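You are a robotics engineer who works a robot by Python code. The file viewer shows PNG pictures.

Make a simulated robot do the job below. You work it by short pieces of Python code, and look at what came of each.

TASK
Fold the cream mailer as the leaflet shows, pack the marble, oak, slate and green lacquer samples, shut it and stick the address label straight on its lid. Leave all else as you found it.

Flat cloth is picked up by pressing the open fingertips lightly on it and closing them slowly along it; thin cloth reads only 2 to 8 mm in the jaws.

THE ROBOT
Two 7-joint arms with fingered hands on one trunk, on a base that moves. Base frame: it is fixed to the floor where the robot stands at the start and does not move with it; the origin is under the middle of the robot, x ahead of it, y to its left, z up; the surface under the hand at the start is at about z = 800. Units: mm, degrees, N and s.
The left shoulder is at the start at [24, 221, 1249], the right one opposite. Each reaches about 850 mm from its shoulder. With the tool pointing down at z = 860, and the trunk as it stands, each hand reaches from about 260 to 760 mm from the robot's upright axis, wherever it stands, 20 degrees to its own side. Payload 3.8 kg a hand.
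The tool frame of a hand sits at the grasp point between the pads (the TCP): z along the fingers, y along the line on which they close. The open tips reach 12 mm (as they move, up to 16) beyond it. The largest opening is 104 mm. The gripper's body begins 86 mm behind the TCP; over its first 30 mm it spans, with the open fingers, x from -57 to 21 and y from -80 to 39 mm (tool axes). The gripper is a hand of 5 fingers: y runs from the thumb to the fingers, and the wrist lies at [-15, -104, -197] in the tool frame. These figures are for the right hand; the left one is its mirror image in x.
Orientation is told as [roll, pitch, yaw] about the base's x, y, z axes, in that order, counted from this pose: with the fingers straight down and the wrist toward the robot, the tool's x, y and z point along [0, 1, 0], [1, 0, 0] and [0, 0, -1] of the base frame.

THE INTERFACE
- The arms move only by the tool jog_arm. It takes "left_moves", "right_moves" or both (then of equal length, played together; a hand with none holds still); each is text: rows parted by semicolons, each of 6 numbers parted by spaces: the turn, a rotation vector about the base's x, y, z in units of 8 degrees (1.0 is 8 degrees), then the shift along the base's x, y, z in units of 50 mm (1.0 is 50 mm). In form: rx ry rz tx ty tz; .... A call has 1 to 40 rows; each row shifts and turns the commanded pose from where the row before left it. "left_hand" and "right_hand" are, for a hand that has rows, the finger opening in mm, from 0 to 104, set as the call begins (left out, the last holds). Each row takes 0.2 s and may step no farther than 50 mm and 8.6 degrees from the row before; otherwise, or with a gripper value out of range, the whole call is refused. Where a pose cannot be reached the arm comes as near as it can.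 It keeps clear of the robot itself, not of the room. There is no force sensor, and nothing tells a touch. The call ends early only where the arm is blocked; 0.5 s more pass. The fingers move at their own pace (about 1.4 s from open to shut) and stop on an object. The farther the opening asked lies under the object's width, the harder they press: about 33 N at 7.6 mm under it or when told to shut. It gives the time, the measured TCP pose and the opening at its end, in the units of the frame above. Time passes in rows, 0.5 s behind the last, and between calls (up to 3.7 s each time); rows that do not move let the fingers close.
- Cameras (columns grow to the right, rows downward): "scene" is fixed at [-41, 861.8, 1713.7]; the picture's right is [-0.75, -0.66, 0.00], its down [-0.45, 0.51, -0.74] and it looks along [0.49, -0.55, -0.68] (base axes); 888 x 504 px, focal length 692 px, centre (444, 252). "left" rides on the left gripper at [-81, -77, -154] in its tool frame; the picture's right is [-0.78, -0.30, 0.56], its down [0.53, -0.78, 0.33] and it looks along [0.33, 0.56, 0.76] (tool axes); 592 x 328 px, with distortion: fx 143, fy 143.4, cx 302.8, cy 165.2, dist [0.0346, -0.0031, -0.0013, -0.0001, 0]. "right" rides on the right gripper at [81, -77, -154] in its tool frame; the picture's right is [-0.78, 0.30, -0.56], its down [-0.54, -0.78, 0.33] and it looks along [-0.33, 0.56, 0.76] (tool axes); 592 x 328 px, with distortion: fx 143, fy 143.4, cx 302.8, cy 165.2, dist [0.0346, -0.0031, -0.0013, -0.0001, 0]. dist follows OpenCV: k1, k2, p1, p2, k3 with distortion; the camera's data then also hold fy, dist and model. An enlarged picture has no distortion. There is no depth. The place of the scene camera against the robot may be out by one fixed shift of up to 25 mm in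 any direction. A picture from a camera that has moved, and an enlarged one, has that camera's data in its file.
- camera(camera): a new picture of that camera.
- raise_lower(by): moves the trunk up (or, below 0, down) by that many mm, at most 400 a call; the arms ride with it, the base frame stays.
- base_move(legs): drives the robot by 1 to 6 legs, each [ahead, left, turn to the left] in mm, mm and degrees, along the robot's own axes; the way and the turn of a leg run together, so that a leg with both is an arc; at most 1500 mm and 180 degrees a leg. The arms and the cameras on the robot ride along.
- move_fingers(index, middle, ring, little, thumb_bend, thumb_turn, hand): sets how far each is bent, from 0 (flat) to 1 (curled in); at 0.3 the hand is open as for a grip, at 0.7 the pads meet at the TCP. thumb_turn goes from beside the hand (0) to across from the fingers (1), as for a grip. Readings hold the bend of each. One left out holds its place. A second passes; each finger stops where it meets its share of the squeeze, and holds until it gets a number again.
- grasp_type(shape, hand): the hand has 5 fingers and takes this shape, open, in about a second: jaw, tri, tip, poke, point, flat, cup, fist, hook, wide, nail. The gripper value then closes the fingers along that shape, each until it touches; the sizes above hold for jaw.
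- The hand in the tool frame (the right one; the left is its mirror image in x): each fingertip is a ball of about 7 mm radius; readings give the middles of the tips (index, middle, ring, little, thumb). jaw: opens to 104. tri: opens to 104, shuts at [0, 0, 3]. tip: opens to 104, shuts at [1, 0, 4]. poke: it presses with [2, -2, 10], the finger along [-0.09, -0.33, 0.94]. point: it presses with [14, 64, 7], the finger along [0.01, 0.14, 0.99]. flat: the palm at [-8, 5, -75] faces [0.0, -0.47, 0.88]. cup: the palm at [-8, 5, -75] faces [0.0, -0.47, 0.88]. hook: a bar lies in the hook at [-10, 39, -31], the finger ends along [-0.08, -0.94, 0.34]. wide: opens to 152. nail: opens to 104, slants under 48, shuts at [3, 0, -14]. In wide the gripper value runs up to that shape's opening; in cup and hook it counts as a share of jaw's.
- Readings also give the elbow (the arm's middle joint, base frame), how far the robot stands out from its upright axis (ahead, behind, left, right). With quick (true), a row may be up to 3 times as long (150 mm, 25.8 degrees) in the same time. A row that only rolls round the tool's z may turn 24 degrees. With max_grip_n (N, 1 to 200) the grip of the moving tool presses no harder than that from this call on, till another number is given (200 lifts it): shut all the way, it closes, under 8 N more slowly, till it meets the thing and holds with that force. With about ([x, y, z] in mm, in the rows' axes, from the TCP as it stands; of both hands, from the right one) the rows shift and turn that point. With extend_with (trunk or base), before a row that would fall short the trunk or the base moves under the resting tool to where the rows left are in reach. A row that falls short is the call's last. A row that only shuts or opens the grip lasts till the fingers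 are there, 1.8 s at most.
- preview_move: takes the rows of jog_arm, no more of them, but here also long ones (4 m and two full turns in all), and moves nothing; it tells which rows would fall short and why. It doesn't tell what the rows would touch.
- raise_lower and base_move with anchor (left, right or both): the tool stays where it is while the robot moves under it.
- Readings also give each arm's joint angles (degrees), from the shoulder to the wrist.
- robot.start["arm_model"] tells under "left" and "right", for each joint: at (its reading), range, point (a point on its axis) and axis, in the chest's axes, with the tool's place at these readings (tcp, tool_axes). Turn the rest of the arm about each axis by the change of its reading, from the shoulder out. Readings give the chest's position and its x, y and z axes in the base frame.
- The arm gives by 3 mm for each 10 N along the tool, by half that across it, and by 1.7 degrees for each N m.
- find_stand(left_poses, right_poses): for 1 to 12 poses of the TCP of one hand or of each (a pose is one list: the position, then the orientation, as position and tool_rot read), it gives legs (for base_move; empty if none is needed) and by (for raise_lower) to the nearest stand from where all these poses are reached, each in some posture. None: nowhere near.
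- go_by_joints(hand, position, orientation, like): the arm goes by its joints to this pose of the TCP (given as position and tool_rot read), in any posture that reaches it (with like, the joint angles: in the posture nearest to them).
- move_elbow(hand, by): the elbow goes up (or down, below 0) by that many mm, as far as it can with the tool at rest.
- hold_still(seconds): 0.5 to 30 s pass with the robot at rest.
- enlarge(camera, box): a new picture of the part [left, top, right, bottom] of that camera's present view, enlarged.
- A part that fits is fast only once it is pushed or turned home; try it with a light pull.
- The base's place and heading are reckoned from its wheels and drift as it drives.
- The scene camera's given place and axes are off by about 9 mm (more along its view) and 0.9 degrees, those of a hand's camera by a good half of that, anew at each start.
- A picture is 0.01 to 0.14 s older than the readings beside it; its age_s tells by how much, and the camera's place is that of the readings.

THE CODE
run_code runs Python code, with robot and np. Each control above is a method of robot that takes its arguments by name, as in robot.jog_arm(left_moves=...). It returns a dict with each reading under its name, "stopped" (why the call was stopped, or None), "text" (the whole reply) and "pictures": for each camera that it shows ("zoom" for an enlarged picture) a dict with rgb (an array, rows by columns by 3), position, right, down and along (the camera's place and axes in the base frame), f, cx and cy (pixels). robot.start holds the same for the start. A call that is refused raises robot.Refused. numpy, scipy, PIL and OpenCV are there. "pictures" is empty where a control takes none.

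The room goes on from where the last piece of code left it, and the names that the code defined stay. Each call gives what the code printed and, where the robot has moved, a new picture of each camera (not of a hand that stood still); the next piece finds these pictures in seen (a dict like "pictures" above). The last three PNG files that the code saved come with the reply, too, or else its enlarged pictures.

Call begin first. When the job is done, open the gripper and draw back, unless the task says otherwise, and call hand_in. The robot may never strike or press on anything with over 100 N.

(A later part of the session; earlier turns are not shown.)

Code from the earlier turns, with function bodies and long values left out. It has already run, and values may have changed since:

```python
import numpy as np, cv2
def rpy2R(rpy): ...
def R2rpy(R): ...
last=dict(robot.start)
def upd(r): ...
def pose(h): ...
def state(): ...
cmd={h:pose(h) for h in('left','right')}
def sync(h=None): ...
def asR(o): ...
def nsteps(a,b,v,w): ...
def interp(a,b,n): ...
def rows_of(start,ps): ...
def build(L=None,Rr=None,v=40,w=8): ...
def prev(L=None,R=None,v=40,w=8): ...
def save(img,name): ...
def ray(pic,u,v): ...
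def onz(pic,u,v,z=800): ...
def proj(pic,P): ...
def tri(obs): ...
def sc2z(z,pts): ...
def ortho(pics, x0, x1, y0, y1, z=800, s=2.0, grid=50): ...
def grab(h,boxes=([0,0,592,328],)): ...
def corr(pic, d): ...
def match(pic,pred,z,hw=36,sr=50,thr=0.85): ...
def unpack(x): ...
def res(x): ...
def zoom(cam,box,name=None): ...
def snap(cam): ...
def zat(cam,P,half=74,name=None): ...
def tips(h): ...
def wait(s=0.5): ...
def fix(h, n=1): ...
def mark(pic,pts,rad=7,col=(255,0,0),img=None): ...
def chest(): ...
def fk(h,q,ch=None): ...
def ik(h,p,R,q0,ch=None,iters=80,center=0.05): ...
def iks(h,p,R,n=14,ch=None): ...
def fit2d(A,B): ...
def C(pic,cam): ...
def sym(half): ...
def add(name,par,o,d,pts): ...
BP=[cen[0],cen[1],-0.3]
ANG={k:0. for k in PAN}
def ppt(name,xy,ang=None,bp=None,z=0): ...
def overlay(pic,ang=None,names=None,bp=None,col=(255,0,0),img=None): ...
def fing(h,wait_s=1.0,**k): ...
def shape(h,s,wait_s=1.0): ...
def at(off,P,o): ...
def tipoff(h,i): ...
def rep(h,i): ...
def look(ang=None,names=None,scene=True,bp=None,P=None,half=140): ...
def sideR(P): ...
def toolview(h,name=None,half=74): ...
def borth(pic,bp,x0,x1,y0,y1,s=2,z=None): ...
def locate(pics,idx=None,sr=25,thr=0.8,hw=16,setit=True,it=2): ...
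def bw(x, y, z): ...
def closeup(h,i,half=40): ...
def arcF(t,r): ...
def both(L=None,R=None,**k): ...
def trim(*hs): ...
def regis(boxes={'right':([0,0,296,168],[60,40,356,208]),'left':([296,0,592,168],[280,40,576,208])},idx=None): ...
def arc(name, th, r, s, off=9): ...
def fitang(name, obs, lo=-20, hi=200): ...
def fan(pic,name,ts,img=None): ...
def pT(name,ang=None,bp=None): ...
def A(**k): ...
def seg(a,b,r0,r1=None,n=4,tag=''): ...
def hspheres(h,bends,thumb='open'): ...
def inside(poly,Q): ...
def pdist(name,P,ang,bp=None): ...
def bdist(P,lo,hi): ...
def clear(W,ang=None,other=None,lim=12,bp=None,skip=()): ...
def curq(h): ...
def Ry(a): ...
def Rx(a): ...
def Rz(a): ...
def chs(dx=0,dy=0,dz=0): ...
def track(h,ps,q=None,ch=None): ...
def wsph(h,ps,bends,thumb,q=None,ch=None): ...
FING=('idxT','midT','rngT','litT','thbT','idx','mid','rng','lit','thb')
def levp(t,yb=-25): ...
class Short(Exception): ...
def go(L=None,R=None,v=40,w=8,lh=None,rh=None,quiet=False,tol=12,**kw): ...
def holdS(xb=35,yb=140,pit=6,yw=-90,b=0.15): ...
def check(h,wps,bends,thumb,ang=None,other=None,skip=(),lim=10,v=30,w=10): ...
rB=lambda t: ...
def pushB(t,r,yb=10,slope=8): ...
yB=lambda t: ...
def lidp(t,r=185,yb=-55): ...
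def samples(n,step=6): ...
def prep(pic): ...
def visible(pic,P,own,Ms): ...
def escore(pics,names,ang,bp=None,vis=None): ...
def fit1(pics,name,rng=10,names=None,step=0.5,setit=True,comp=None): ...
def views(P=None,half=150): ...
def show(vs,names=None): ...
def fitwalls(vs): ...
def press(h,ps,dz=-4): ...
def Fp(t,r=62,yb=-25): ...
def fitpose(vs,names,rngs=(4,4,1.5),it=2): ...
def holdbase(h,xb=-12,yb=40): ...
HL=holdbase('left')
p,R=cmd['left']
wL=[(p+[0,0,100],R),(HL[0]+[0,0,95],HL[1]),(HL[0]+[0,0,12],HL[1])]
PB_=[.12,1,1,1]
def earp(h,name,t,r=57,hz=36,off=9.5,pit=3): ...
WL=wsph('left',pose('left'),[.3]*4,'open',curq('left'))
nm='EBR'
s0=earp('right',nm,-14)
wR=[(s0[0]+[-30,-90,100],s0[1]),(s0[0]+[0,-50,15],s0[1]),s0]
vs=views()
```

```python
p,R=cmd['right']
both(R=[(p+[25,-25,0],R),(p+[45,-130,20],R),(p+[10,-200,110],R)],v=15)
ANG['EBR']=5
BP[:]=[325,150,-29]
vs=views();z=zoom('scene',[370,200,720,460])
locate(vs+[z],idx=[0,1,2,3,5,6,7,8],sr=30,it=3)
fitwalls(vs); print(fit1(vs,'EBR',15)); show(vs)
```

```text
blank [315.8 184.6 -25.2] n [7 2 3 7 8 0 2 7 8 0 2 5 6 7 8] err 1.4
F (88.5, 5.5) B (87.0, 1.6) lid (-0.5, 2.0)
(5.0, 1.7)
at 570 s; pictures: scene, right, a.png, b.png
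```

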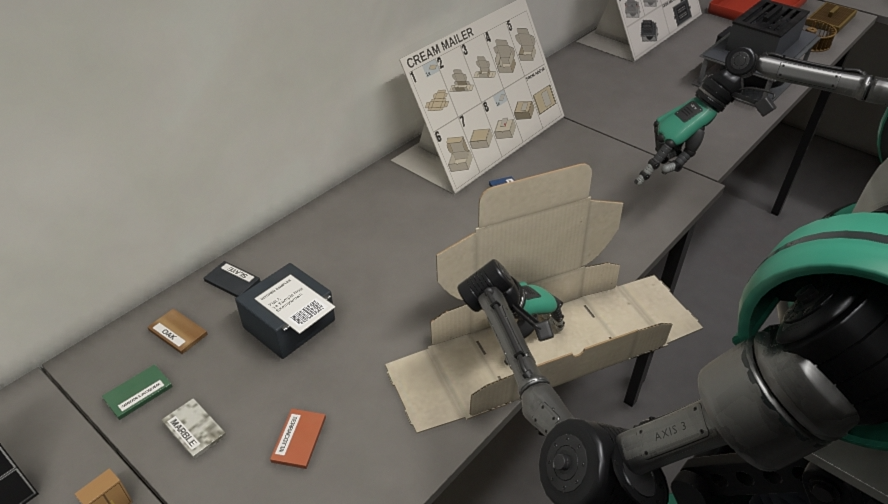

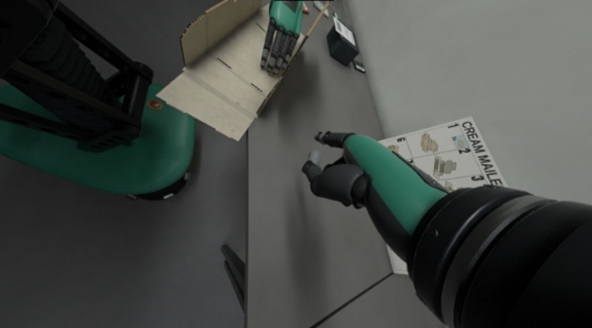

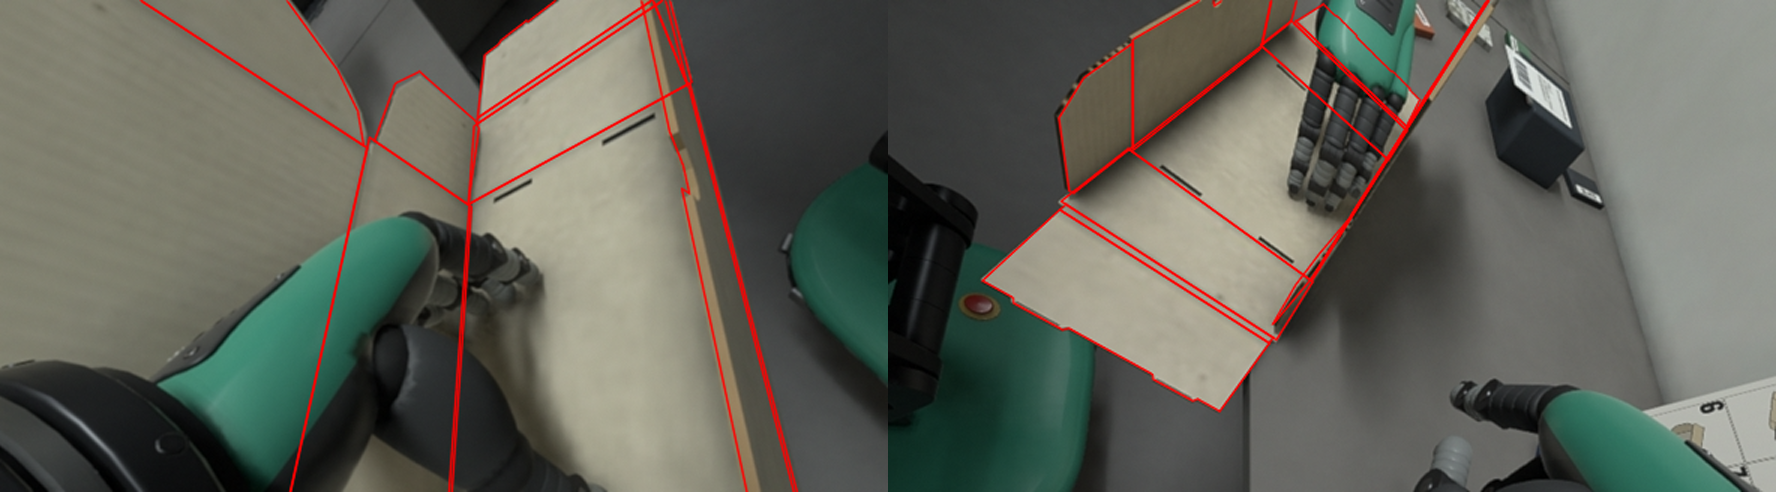

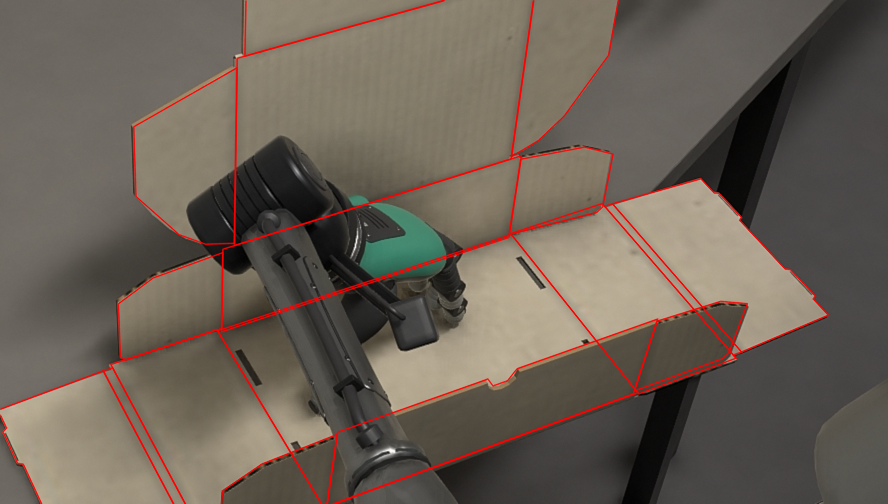

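```python
RO=tipoff('right',0);oP=[0,30,75]
piv=tips('left')[[1,4]].mean(0);print(piv)
def rotp(P,a):
    v=np.array(P)-piv;v[2]=0;q=piv+Rz(a)@v;q[2]=P[2];return q
P0=bw(-95,-238,791)
wR=[at(RO,P0+[0,-30,120],oP),at(RO,P0,oP)]
check('right',wR,PB_,'point')
path=[at(RO,rotp(P0,a),oP) for a in range(4,25,4)];print([rotp(P0,a) for a in (0,12,24)])
prev(R=wR+path)
both(R=wR,v=25); both(R=path,v=8); rep('right',0)
BP[:]=[342,160,-4]
vs=views();locate(vs+[zoom('scene',[370,200,720,460])],idx=[0,1,2,3,5,6,7,8],sr=30,it=3); show(vs)
```

```text
[340.8 198.7 810.5]
   6 / 13 [ 147.6 -112.6  943.3]  IK e=0 m=2 [-31.   74.1   9.3 141.5  67.2 -76.6 -27.4]
   7 / 13 [122.1 -98.3 943.2]  IK e=21 m=0 [-28.   83.7   1.4 144.   65.3 -72.8 -18.7]
   8 / 13 [122.1 -92.3 919.2]  IK e=0 m=0 [ -8.3  81.5 -22.8 143.8  60.1 -71.8 -17.6]
   9 / 13 [122.1 -86.3 895.2]  IK e=0 m=3 [ -4.   77.  -31.  141.1  54.9 -72.2 -17.9]
   12 / 13 [122.1 -68.3 823.2] IR:idx 7
[array([128.5,   9.7, 791. ]), array([172.4, -30.3, 791. ]), array([223.7, -60.3, 791. ])]
right hand would fall short: row 1 (row 1: joint 4 at its end (1 is at the shoulder); short by 20.0 mm and 2.0 degrees; another posture of the arm reaches the last pose; with extend_with the robot looks for a place from which the rows are in reach)
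right fingertips at the last pose, as now bent (base frame): [[224.0, -60.0, 794.0], [233.0, -120.0, 879.0], [247.0, -123.0, 886.0], [259.0, -124.0, 889.0], [211.0, -95.0, 835.0]]
Traceback (most recent call last):
  File "code73", line 11, in <module>
    both(R=wR,v=25); both(R=path,v=8); rep('right',0)
    ~~~~^^^^^^^^^^^
  File "code32", line 2, in both
    def both(L=None,R=None,**k): return go(L=L,R=R,quiet=True,**k)
                                        ~~^^^^^^^^^^^^^^^^^^^^^^^^
  File "code45", line 14, in go
    if not pv.startswith('every row') and 'extend_with' not in kw: raise Short('preview: '+pv[:500])
                                                                   ^^^^^^^^^^^^^^^^^^^^^^^^^^^^^^^^^
Short: preview: right hand would fall short: row 10 (row 10: joint 4 at its end (1 is at the shoulder); short by 16.0 mm and 2.0 degrees; another posture of the arm reaches the last pose; with extend_with the robot looks for a place from which the rows are in reach)
right fingertips at the last pose, as now bent (base frame): [[129.0, 10.0, 794.0], [138.0, -49.0, 879.0], [152.0, -53.0, 886.0], [164.0, -54.0, 889.0], [116.0, -24.0, 835.0]]
at 572 s; pictures: scene
```

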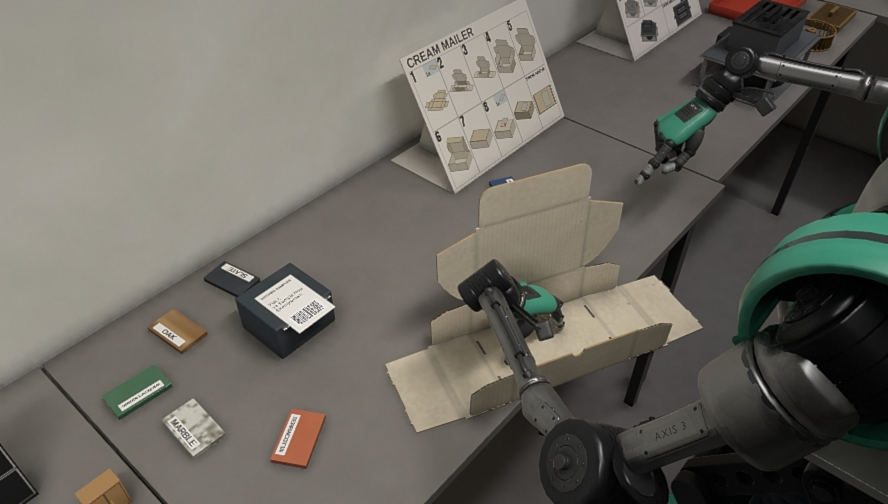

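```python
oP=[0,25,85]
wR=[at(RO,P0+[60,-130,90],oP),at(RO,P0+[0,-60,50],oP),at(RO,P0+[-3,0,0],oP)]
check('right',wR,PB_,'point')
path=[at(RO,rotp(P0,a),oP) for a in range(4,25,4)]
both(R=wR,v=25); both(R=path,v=8); rep('right',0)
BP[:]=[342,160,-4]
vs=views();locate(vs+[zoom('scene',[370,200,720,460])],idx=[0,1,2,3,5,6,7,8],sr=30,it=3); show(vs)
```

```text
10 / 12 [133.5 -90.7 833.1] IR:idxT 5
   11 / 12 [132.5 -70.7 816.4] IR:idx 9
right tip [207.6 -37.8 804.3] tcp err [-0.6 -0.1  0.4] rot [0.0, 25.1, 85.4] off [30.7, 96.6, -31.5] [0.0, 1.0, 1.0, 1.0, 0.99, 0.88]
too few [5 5]
at 583 s; pictures: scene, right, a.png, b.png
```

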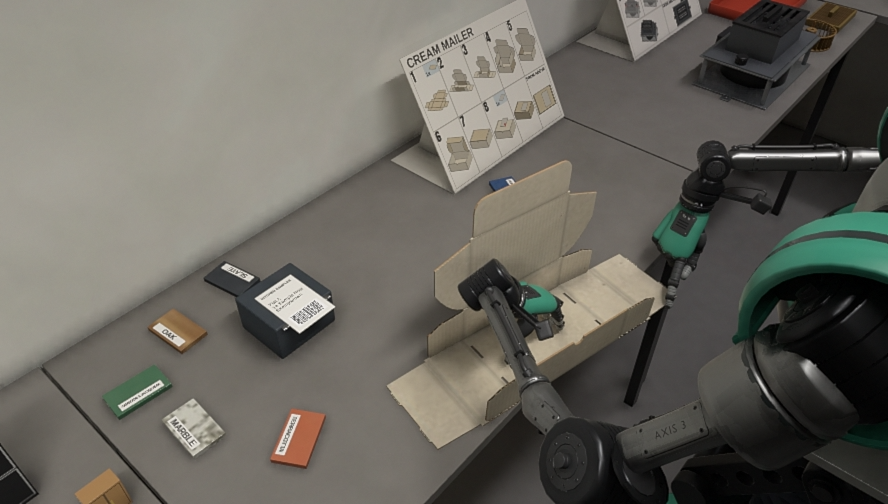

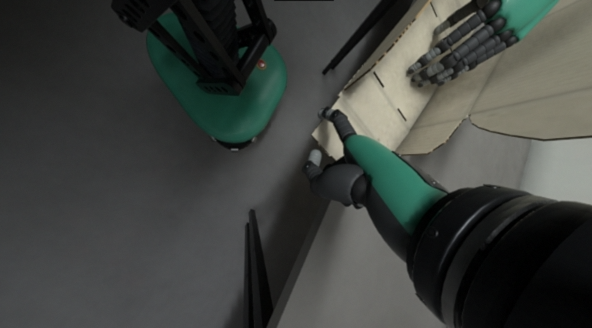

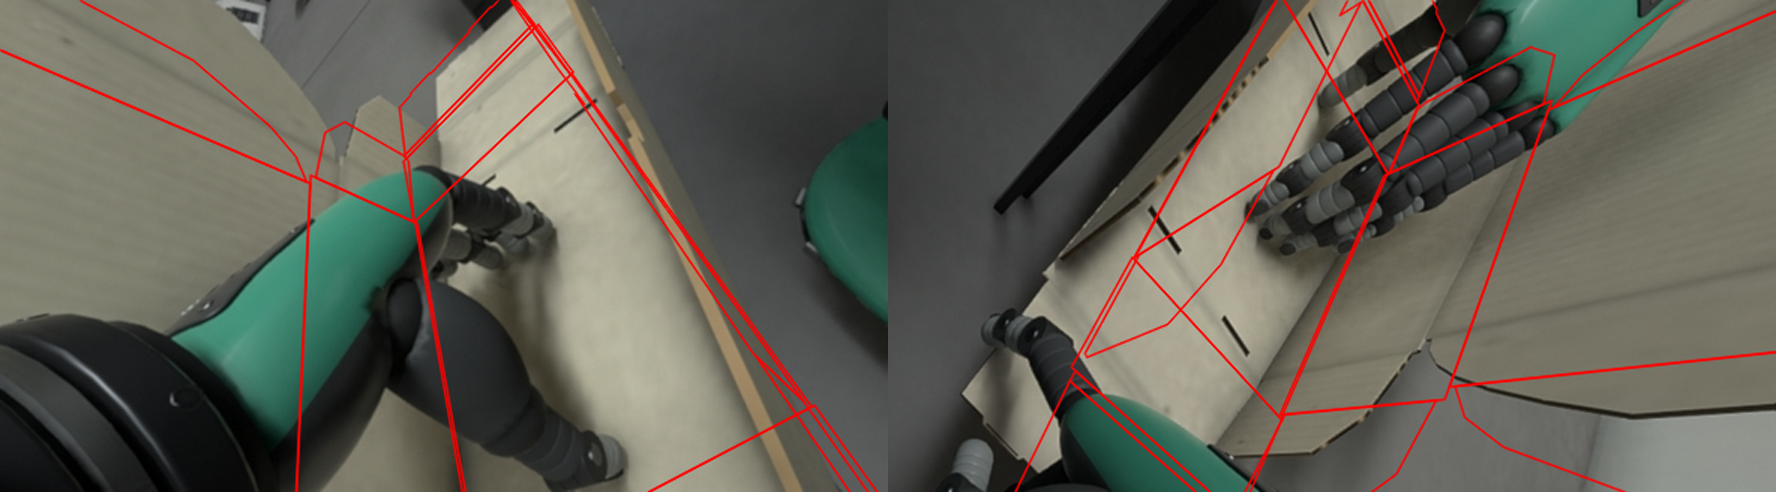

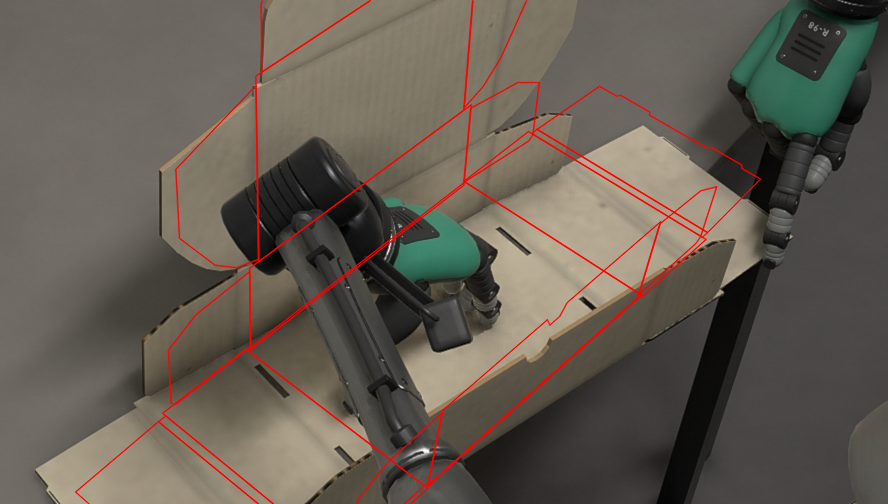

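```python
p,R=cmd['right']
both(R=[(p+[-25,-10,0],R),(p+[-25,-70,70],R),([280,-130,960],[0,0,50])],v=20)
p,R=cmd['left']
both(L=[(p+[-2,0,12],R),(p+[-6,10,105],R),([290,400,960],[0,0,-50])],v=15)
shape('right','jaw',0)
BP[:]=[320,185,-14]
vs=views();locate(vs+[zoom('scene',[370,200,720,460])],idx=[0,1,2,3,5,6,7,8],sr=30,it=3); fitwalls(vs); show(vs)
```

```text
blank [334.9 180.3 -12.5] n [0 2 0 2 3 5 6 2 5 7 8 2 5 6 7 8] err 1.9
F (87.5, 3.1) B (90.5, 1.7) lid (-1.0, 2.1)
at 596 s; pictures: scene, right, left, a.png, b.png
```

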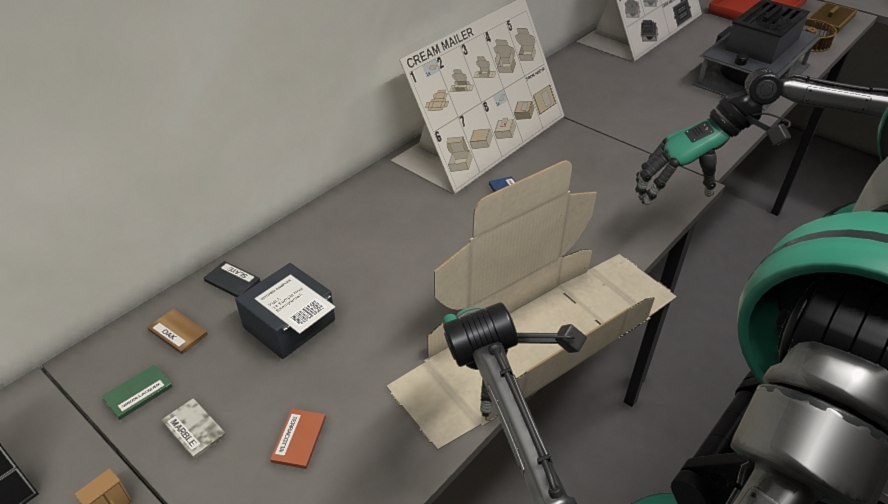

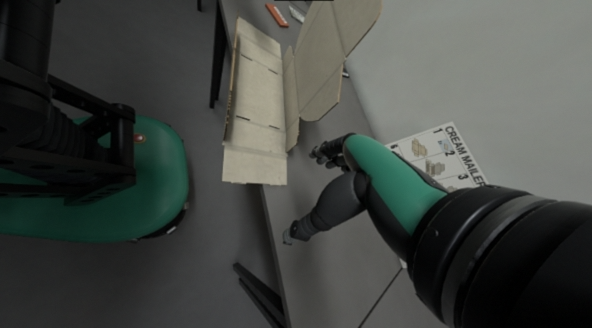

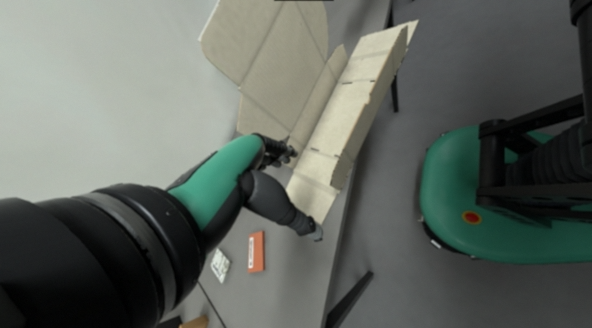

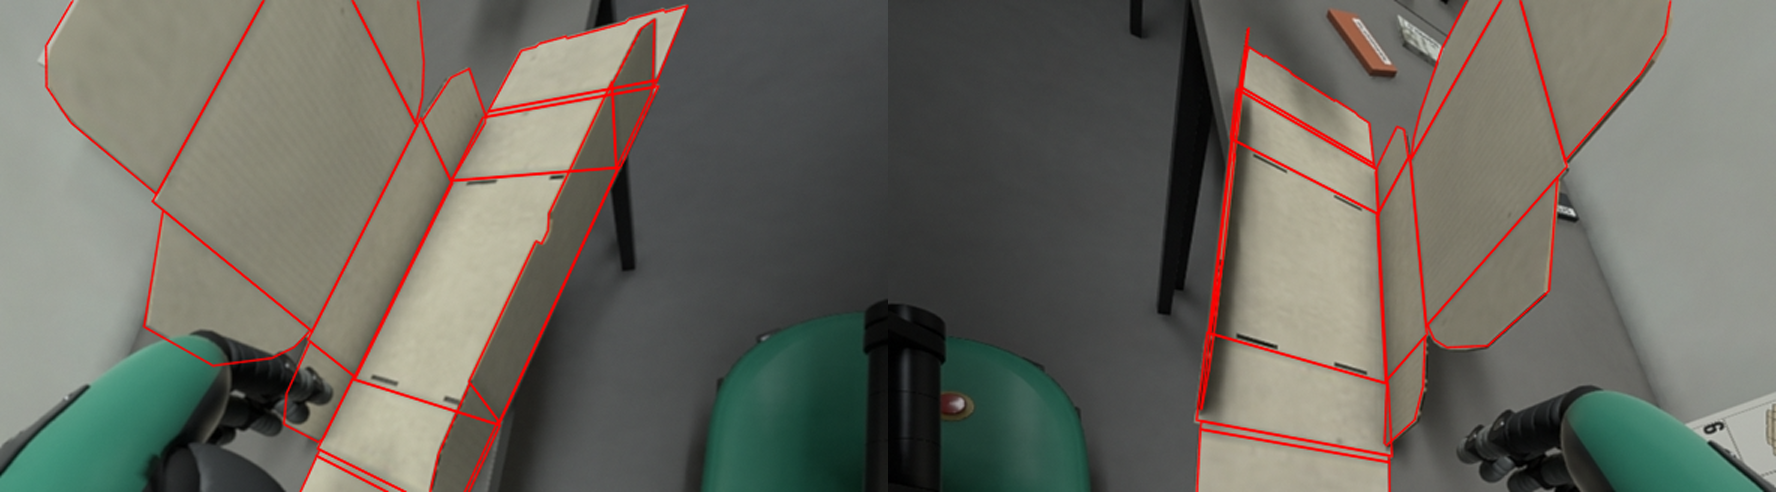

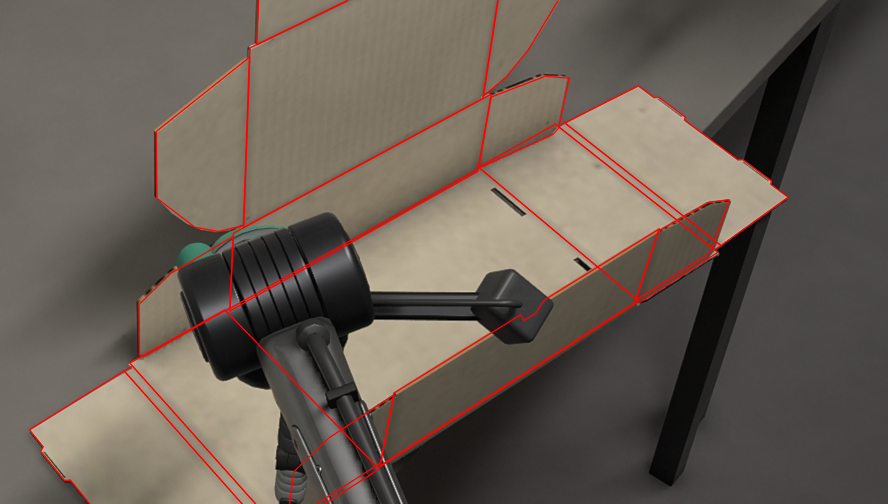

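```python
def pinchF(h,hz=48,yb=30,width=45):
    s=1 if h=='left' else -1;k='L' if h=='left' else 'R'
    P=ppt('F',[-76-hz,s*yb],z=-1)[0];R=rpy2R([0,-3,BP[2]])
    both(**{k:[(P+[0,0,75],R)],k.lower()+'h':width},v=30); trim(h)
    both(**{k:(P,R)},v=15); both(**{k:[(None,None)]*5,k.lower()+'h':0},max_grip_n=18)
def slide(h,tgt,dz=0,v=8):
    k='L' if h=='left' else 'R';p,R=cmd[h];d=tgt[2]-BP[2]
    q=Rz(d)@(p-np.r_[BP[:2],0])+np.r_[tgt[:2],dz]
    both(**{k:(q,Rz(d)@R)},v=v,w=3); BP[:]=list(tgt)
def loc(idx=(0,1,2,3,5,6,7,8),sr=15):
    vs=views();b=locate(vs+[zat('scene',bw(0,0,803),half=200)],idx=list(idx),sr=sr,it=3);return vs
def letgo(h,up=75,width=45):
    k='L' if h=='left' else 'R'
    both(**{k:[(None,None)]*4,k.lower()+'h':width}); both(**{k:(cmd[h][0]+[0,0,up],None)},v=20)
pinchF('left'); vs=loc(sr=20)
slide('left',[341,170,0]); vs=loc(sr=20)
slide('left',[341,170,0]); letgo('left'); vs=loc(); fitwalls(vs); show(vs)
```

```text
blank [337.9 185.6  -8.7] n [2 0 2 3 5 0 2 5 7 0 2 5 7] err 2.2
blank [342.1 170.6   0.7] n [2 0 2 5 0 2 7 8 0 2 5 7 8] err 1.8
blank [341.4 170.6   0.7] n [2 0 2 0 7 0 5 7] err 1.0
F (84.5, 3.8) B (91.5, 1.8) lid (-1.5, 2.1)
at 615 s; pictures: scene, left, a.png, b.png
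```

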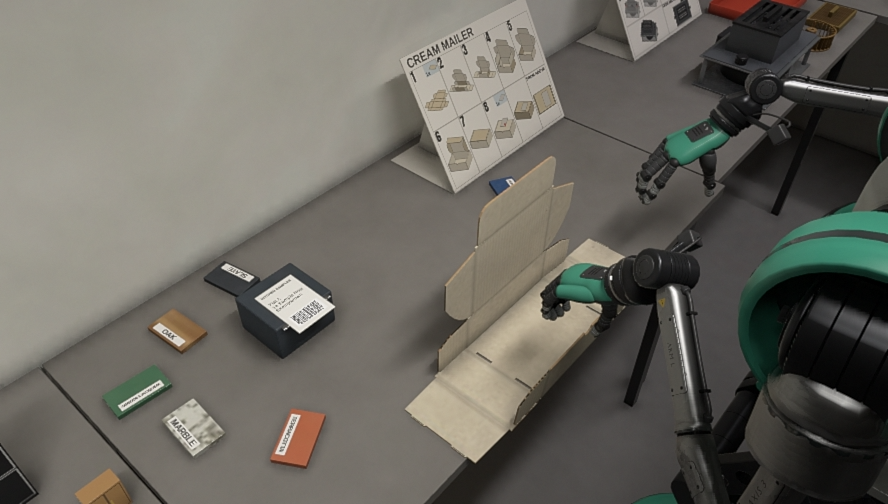

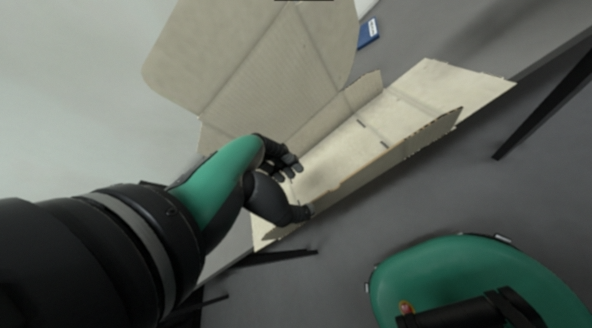

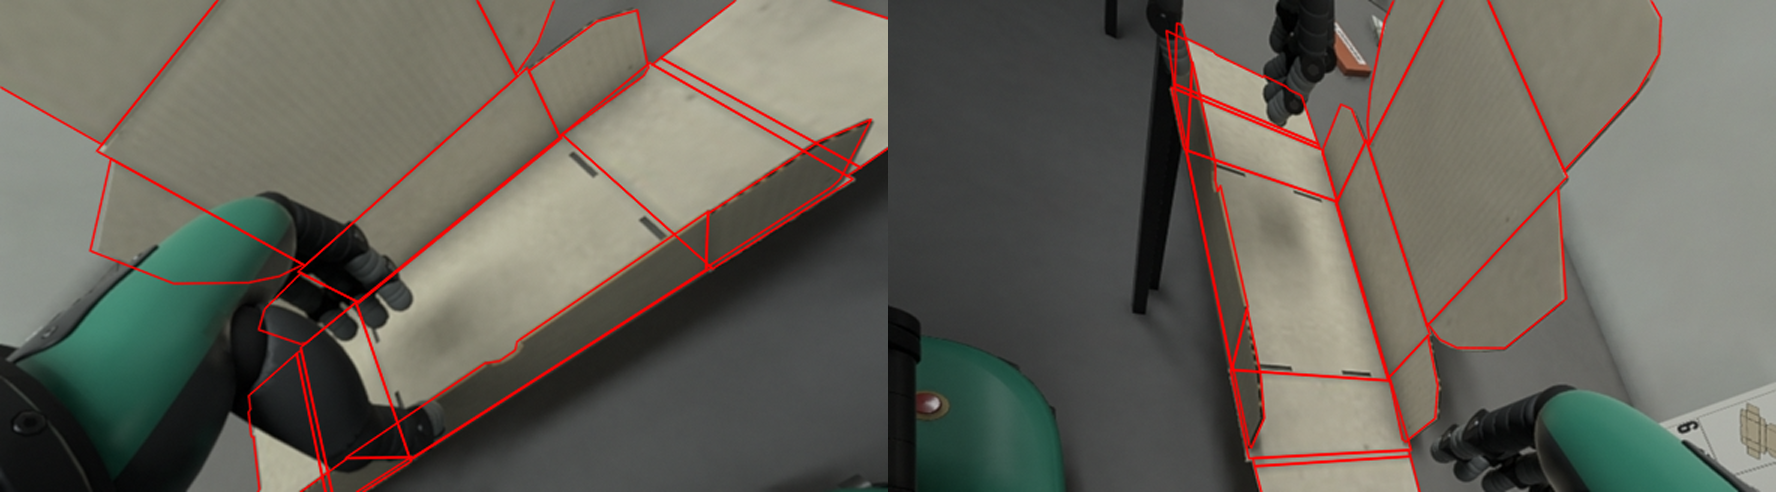

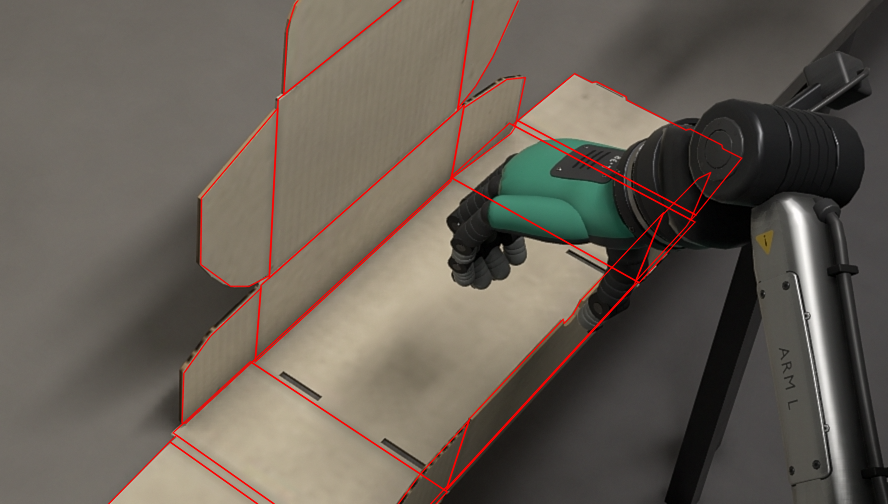

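```python
both(L=([280,400,960],[0,0,-50]))
vs=loc(); fitwalls(vs); fitpose(vs,['SL','SR','IL','IR']); fitwalls(vs)
wait(15)
vs=views(); fitwalls(vs); 
for n in ('EBR','EBL','EFR','EFL','SR','SL','IR','IL'): print(n,fit1(vs,n,8,setit=False))
show(vs)
```

```text
blank [342.3 171.2   0.6] n [0 0 2 5 2 3 7 8 2 3 5 7 8] err 2.5
F (84.0, 4.0) B (91.0, 1.6) lid (-0.5, 2.0)
pose [341.6 170.5   0.7]
F (85.0, 3.7) B (90.0, 1.6) lid (0.5, 2.0)
F (85.0, 4.0) B (90.0, 1.6) lid (0.5, 2.0)
EBR (5.0, 1.6)
EBL (0.0, 1.4)
EFR (-1.5, 1.4)
EFL (-1.0, 1.2)
SR (-1.5, 1.1)
SL (1.0, 1.1)
IR (0.5, 1.6)
IL (1.0, 1.6)
at 637 s; pictures: scene, left, a.png, b.png
```

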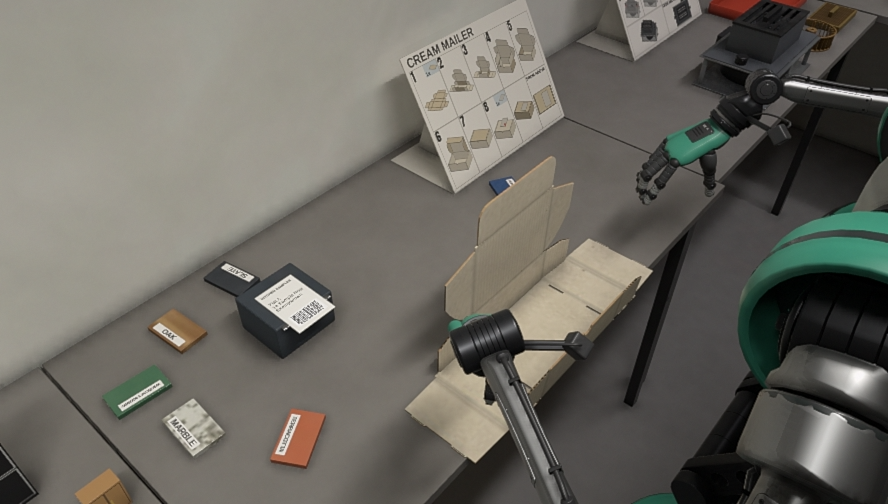

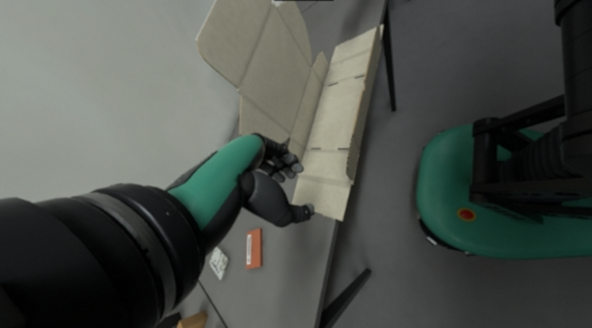

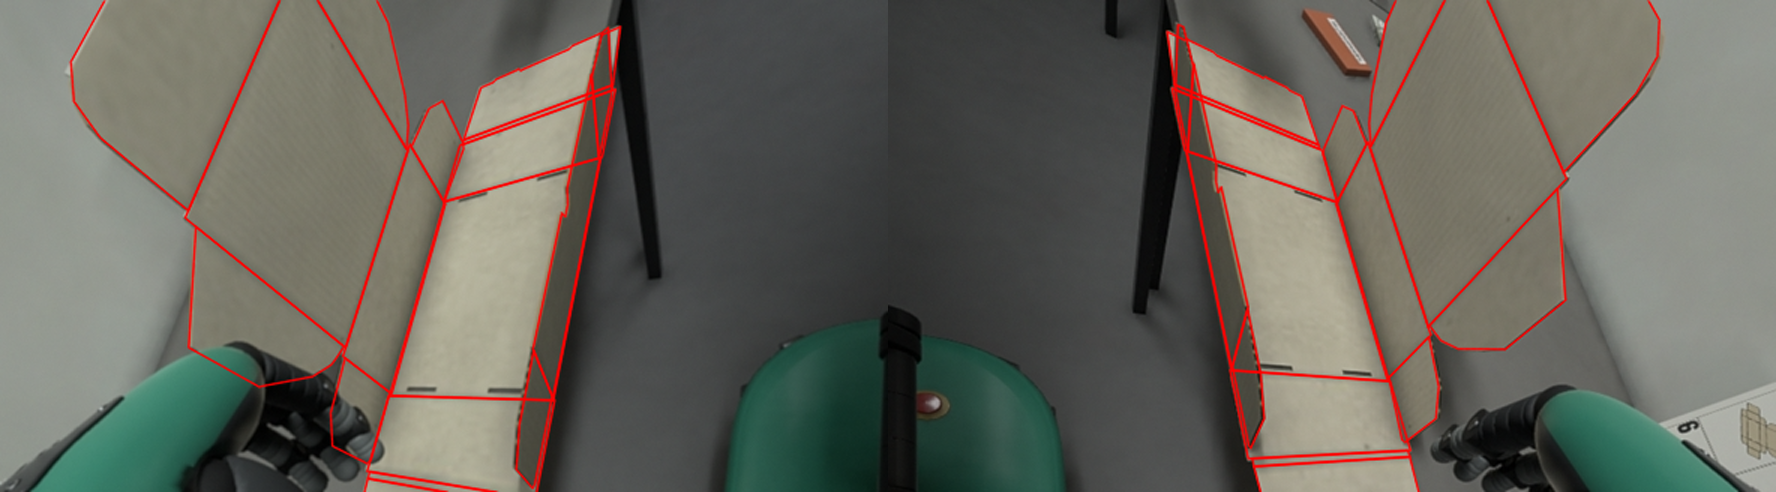

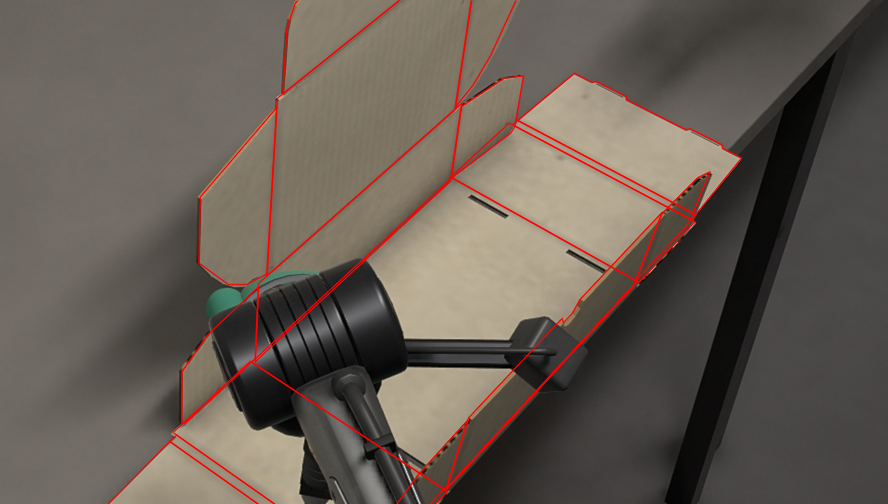

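```python
def press(h,ps,target=6.0):
    k='L' if h=='left' else 'R'
    both(**{k:(ps[0]+[0,0,12],ps[1])},v=25); trim(h); dz=-3
    for i in range(4):
        both(**{k:(ps[0]+[0,0,dz],ps[1])},v=5); e=(pose(h)[0]-cmd[h][0])[2]
        if e>target-0.8: break
        dz-=min(3.5,target-e)
    print(h,'press dz',dz,pose(h)[0]-cmd[h][0],last[h+'_tool_rot'],tips(h)[:,2],last[h+'_bend'])
def holdbase(h,xb=-8,yb=40):
    s=1 if h=='left' else -1
    return (bw(xb,s*yb,813.5),rpy2R([0,-2.5,-90*s+BP[2]]))
yaw=BP[2]
HL=holdbase('left',0,68)
both(L=(HL[0]+[0,10,100],HL[1]),lh=104); press('left',HL)
WL=wsph('left',pose('left'),[.3]*4,'open',curq('left'))
shape('right','nail',1.0); both(R=[(None,None)]*8,rh=46); fing('right',index=1.0,wait_s=1.5)
RO=tipoff('right',4);oF=[0,-12,yaw+8]
def Fp(t,r=62,yb=-55): return at(RO,arc('F',t,r,yb,10.5),oF)
wR=[(Fp(76)[0]+[0,0,60],oF),(Fp(76)[0]+[0,0,2],oF)]
check('right',wR,[1,.93,.95,.96],'nail',other=WL)
for t in (80,100,120): print(t,clear(wsph('right',Fp(t),[1,.93,.95,.96],'nail'),A(F=t),WL,skip=('thbT',)),'|',clear(WL,A(F=t),skip=FING))
```

```text
left press dz -5.7000000000000455 [ 0.7 -0.2  5.2] [0.0, -2.1, -89.3] [811.2 811.8 814.2 834.4 810.2] [0.32, 0.3, 0.3, 0.31, 0.34, 0.97]
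right [0.98, 0.93, 0.95, 0.96, 0.39, 1.0] [[5.3, -9.4, -54.9], [-9.6, -3.9, -47.5], [-25.6, -7.1, -55.4], [-36.7, -8.9, -61.9], [0.5, -30.5, -15.4]]
   10 / 11 [274.8 118.8 852.9] F:idx 6
80 F:thb 10 | 
100 F:thb 10 | 
120 F:thb 9 |
at 653 s; pictures: scene, right, left
```

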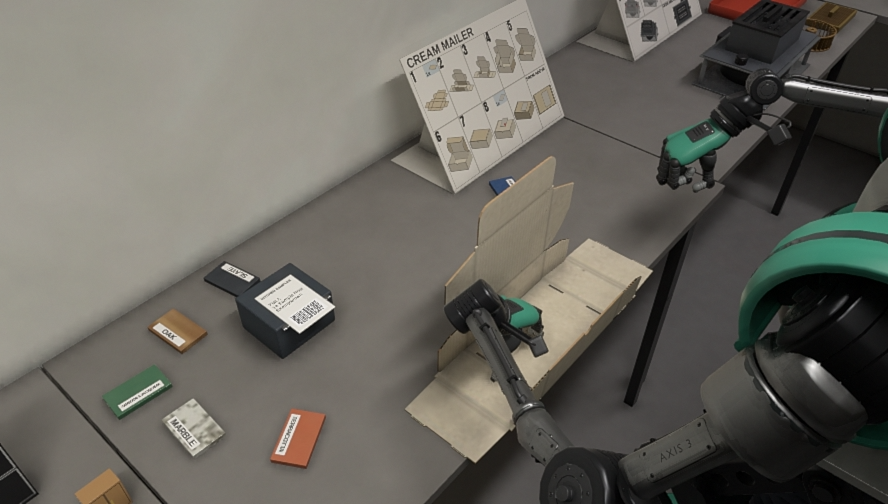

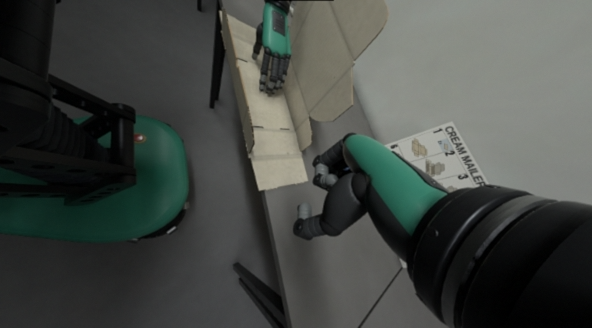

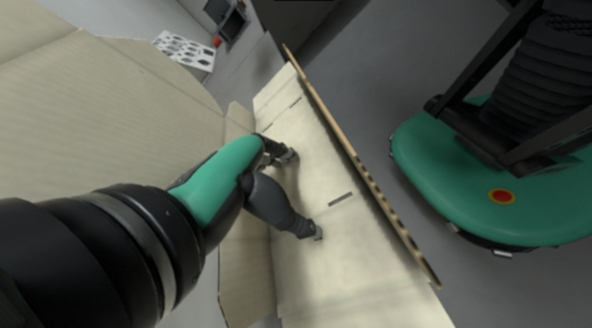

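```python
wR=[(Fp(79)[0]+[0,0,60],oF),(Fp(79)[0]+[0,0,3],oF)]
both(R=wR,v=25); trim('right')
both(R=[Fp(t) for t in (86,94,102,108,114)],v=7); wait(1); rep('right',4)
ANG['F']=112; vs=loc(); print(fit1(vs,'F',10,['F','EFR','EFL']))
both(R=[Fp(t) for t in (106,98,90,83)],v=8); both(R=(Fp(82)[0]+[0,0,60],oF),v=15); both(R=([300,-60,960],[0,0,45]))
ANG['F']=87; vs=loc(); fitwalls(vs); show(vs)
```

```text
right tip [281.4 112.4 861.6] tcp err [-0.9 -2.3  0.8] rot [-0.1, -12.2, 8.7] off [0.4, -31.2, -14.1] [1.0, 0.93, 0.95, 0.96, 0.39, 1.0]
blank [345.9 169.8   2. ] n [0 2 7 2 5 7] err 1.8
(109.5, 1.9)
blank [345.3 169.7   2. ] n [2 2 7 8 2 5 7 8] err 2.0
F (89.0, 4.4) B (90.5, 1.6) lid (0.5, 1.6)
at 671 s; pictures: scene, right, a.png, b.png
```

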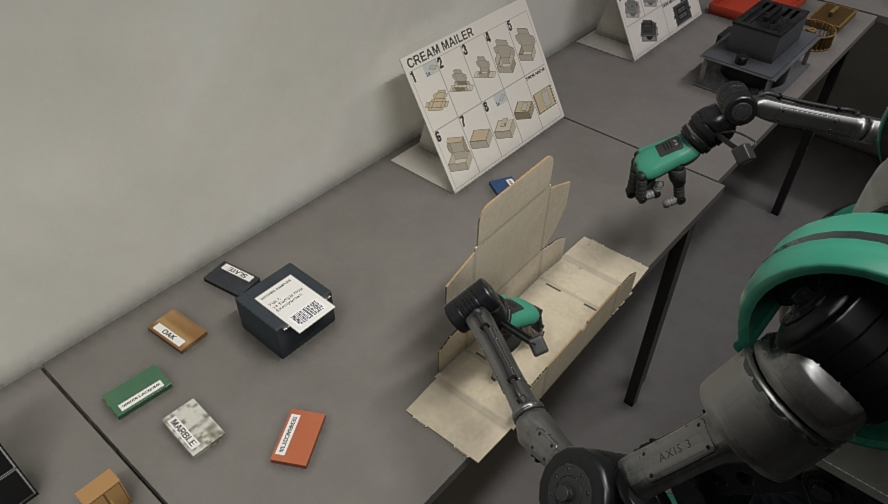

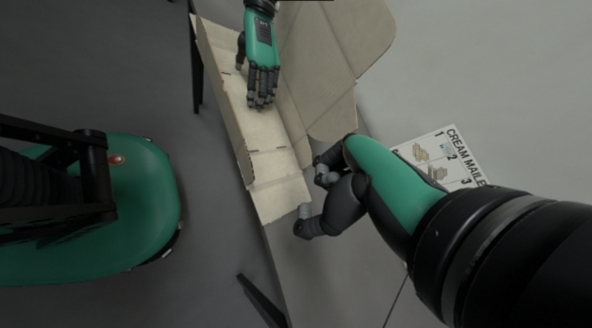

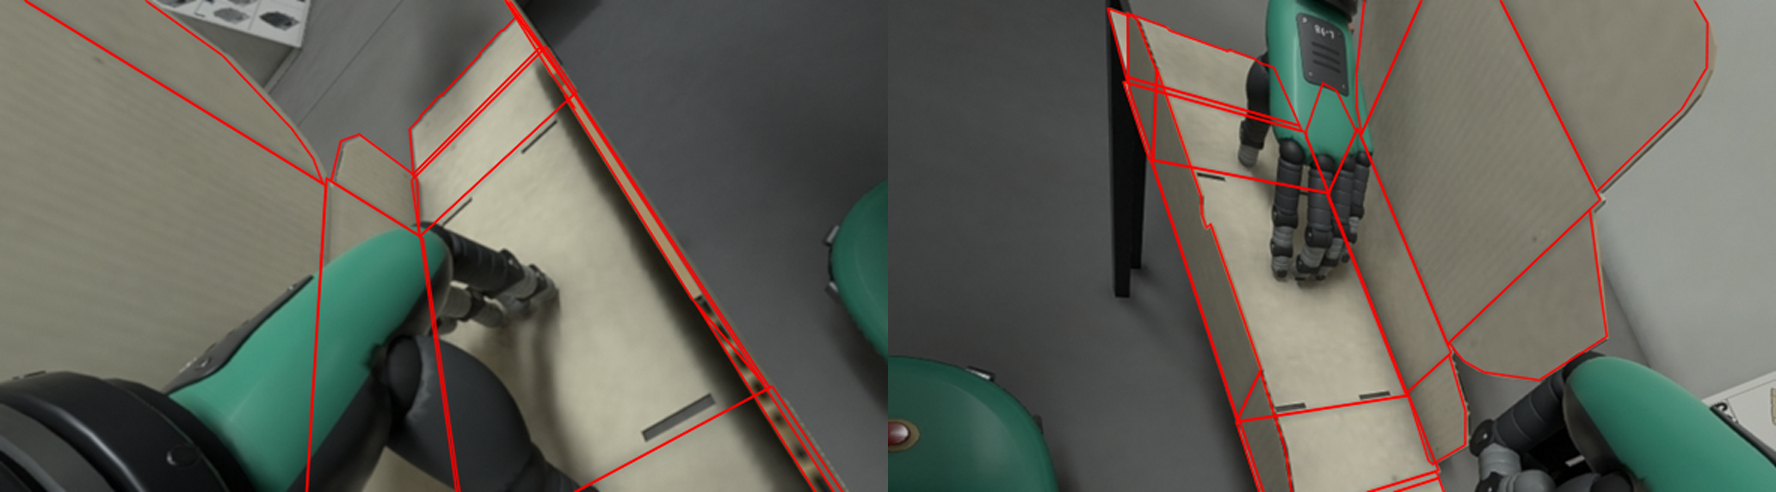

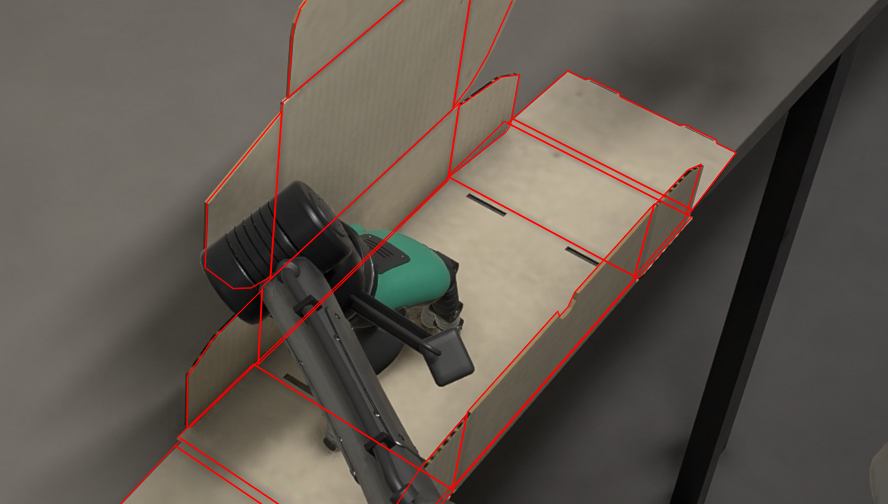

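```python
p,R=cmd['left']; both(L=(p+[0,0,20],R),v=10)
HL=holdbase('left',-10,22); press('left',HL,6.5)
WL=wsph('left',pose('left'),[.3]*4,'open',curq('left'))
shape('right','flat',0.5); fing('right',index=.3,middle=.3,ring=.3,little=.3)
Rh={'right':np.array([[0,0,1.],[1,0,0],[0,1,0]]).T,'left':np.array([[0,0,-1.],[1,0,0],[0,-1,0]]).T}
def earB(h,t,r=48,hz=54,slope=30):
    s=1 if h=='right' else -1;nm='EBR' if s>0 else 'EBL'
    turn=np.interp(t,[0,70],[20,0])
    R=Rz(BP[2])@Rz(s*turn)@Rx(-s*slope)@Rh[h]
    return at([6*s,58,3],arc(nm,t,r,hz,9.5),R)
nm='EBR';ts=(-12,0,20,45,70,95,120);ps=[earB('right',t) for t in ts]
for t,p_,(q,e,m) in zip(ts,ps,track('right',ps)): print(t,round(e),round(m),clear(wsph('right',p_,[.3]*4,'flat',q),A(**{nm:max(t,5)}),WL,skip=('idxT',)),'|',clear(WL,A(**{nm:max(t,5)}),skip=FING))
s0=earB('right',-12)
wR=[(s0[0]+[-20,-130,70],s0[1]),(s0[0]+[3,-60,10],s0[1]),s0]
check('right',wR,[.3]*4,'flat',other=WL)
```

```text
left press dz -8.200000000000045 [0.  1.1 6.5] [0.5, -2.4, -88.1] [811.3 810.4 813.5 833.9 807.9] [0.31, 0.3, 0.3, 0.31, 0.3, 0.97]
right [0.33, 0.3, 0.3, 0.33, 0.34, 0.2] [[5.8, 54.0, 4.2], [-10.6, 60.0, 4.3], [-28.1, 58.9, -0.3], [-47.4, 54.6, -18.3], [39.3, 55.9, -46.9]]
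-12 0 45  | 
0 0 44 EBR:idx 5 | 
20 0 49 EBR:idx 2 | 
45 0 48 EBR:idx 3 | 
70 0 46 EBR:idx 5 | 
95 0 45 EBR:idx 6 | 
120 0 45 EBR:midT 5 |
at 682 s; pictures: scene, right, left
```

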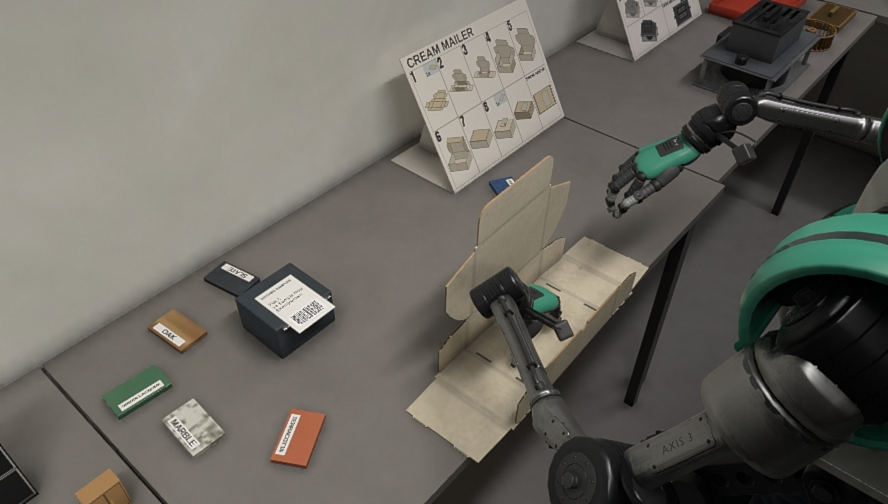

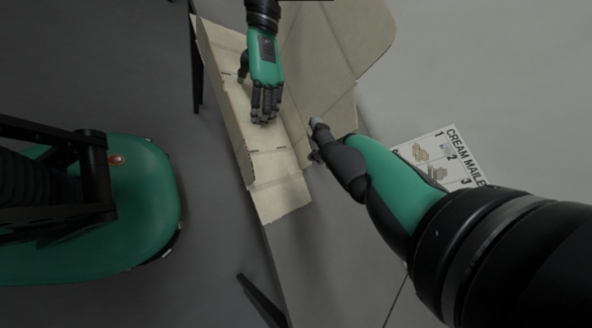

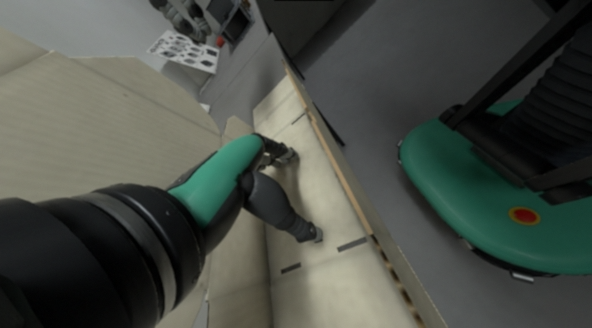

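```python
both(R=wR,v=25); trim('right')
both(R=[earB('right',t) for t in (0,8,16,24,35)],v=6); rep('right',0); print(last['right_fingertips'])
vs=loc(); ANG[nm]=30; print(fit1(vs,nm,15), fit1(vs,'B',8,['EBL','DL','DR'],setit=False)); show(vs)
save(np.hstack([zat(c,bw(55,-160,810),half=50)['rgb'] for c in('left','right')]),'c.png')
```

```text
right tip [403.7  14.9 856.5] tcp err [-1.1 -1.5  1.2] rot [60.2, -0.4, 11.5] off [5.2, 56.9, 3.0] [0.32, 0.32, 0.3, 0.39, 0.34, 0.22]
[[5.2, 56.9, 3.0], [-10.6, 55.5, 3.5], [-28.9, 59.4, -0.3], [-47.3, 49.4, -15.7], [39.3, 55.9, -46.9]]
blank [342.5 168.6   0.5] n [2 3 0 2 8 0 2 5 8] err 2.3
(18.0, 1.6) (98.5, 1.5)
at 695 s; pictures: scene, right, a.png, b.png, c.png
```

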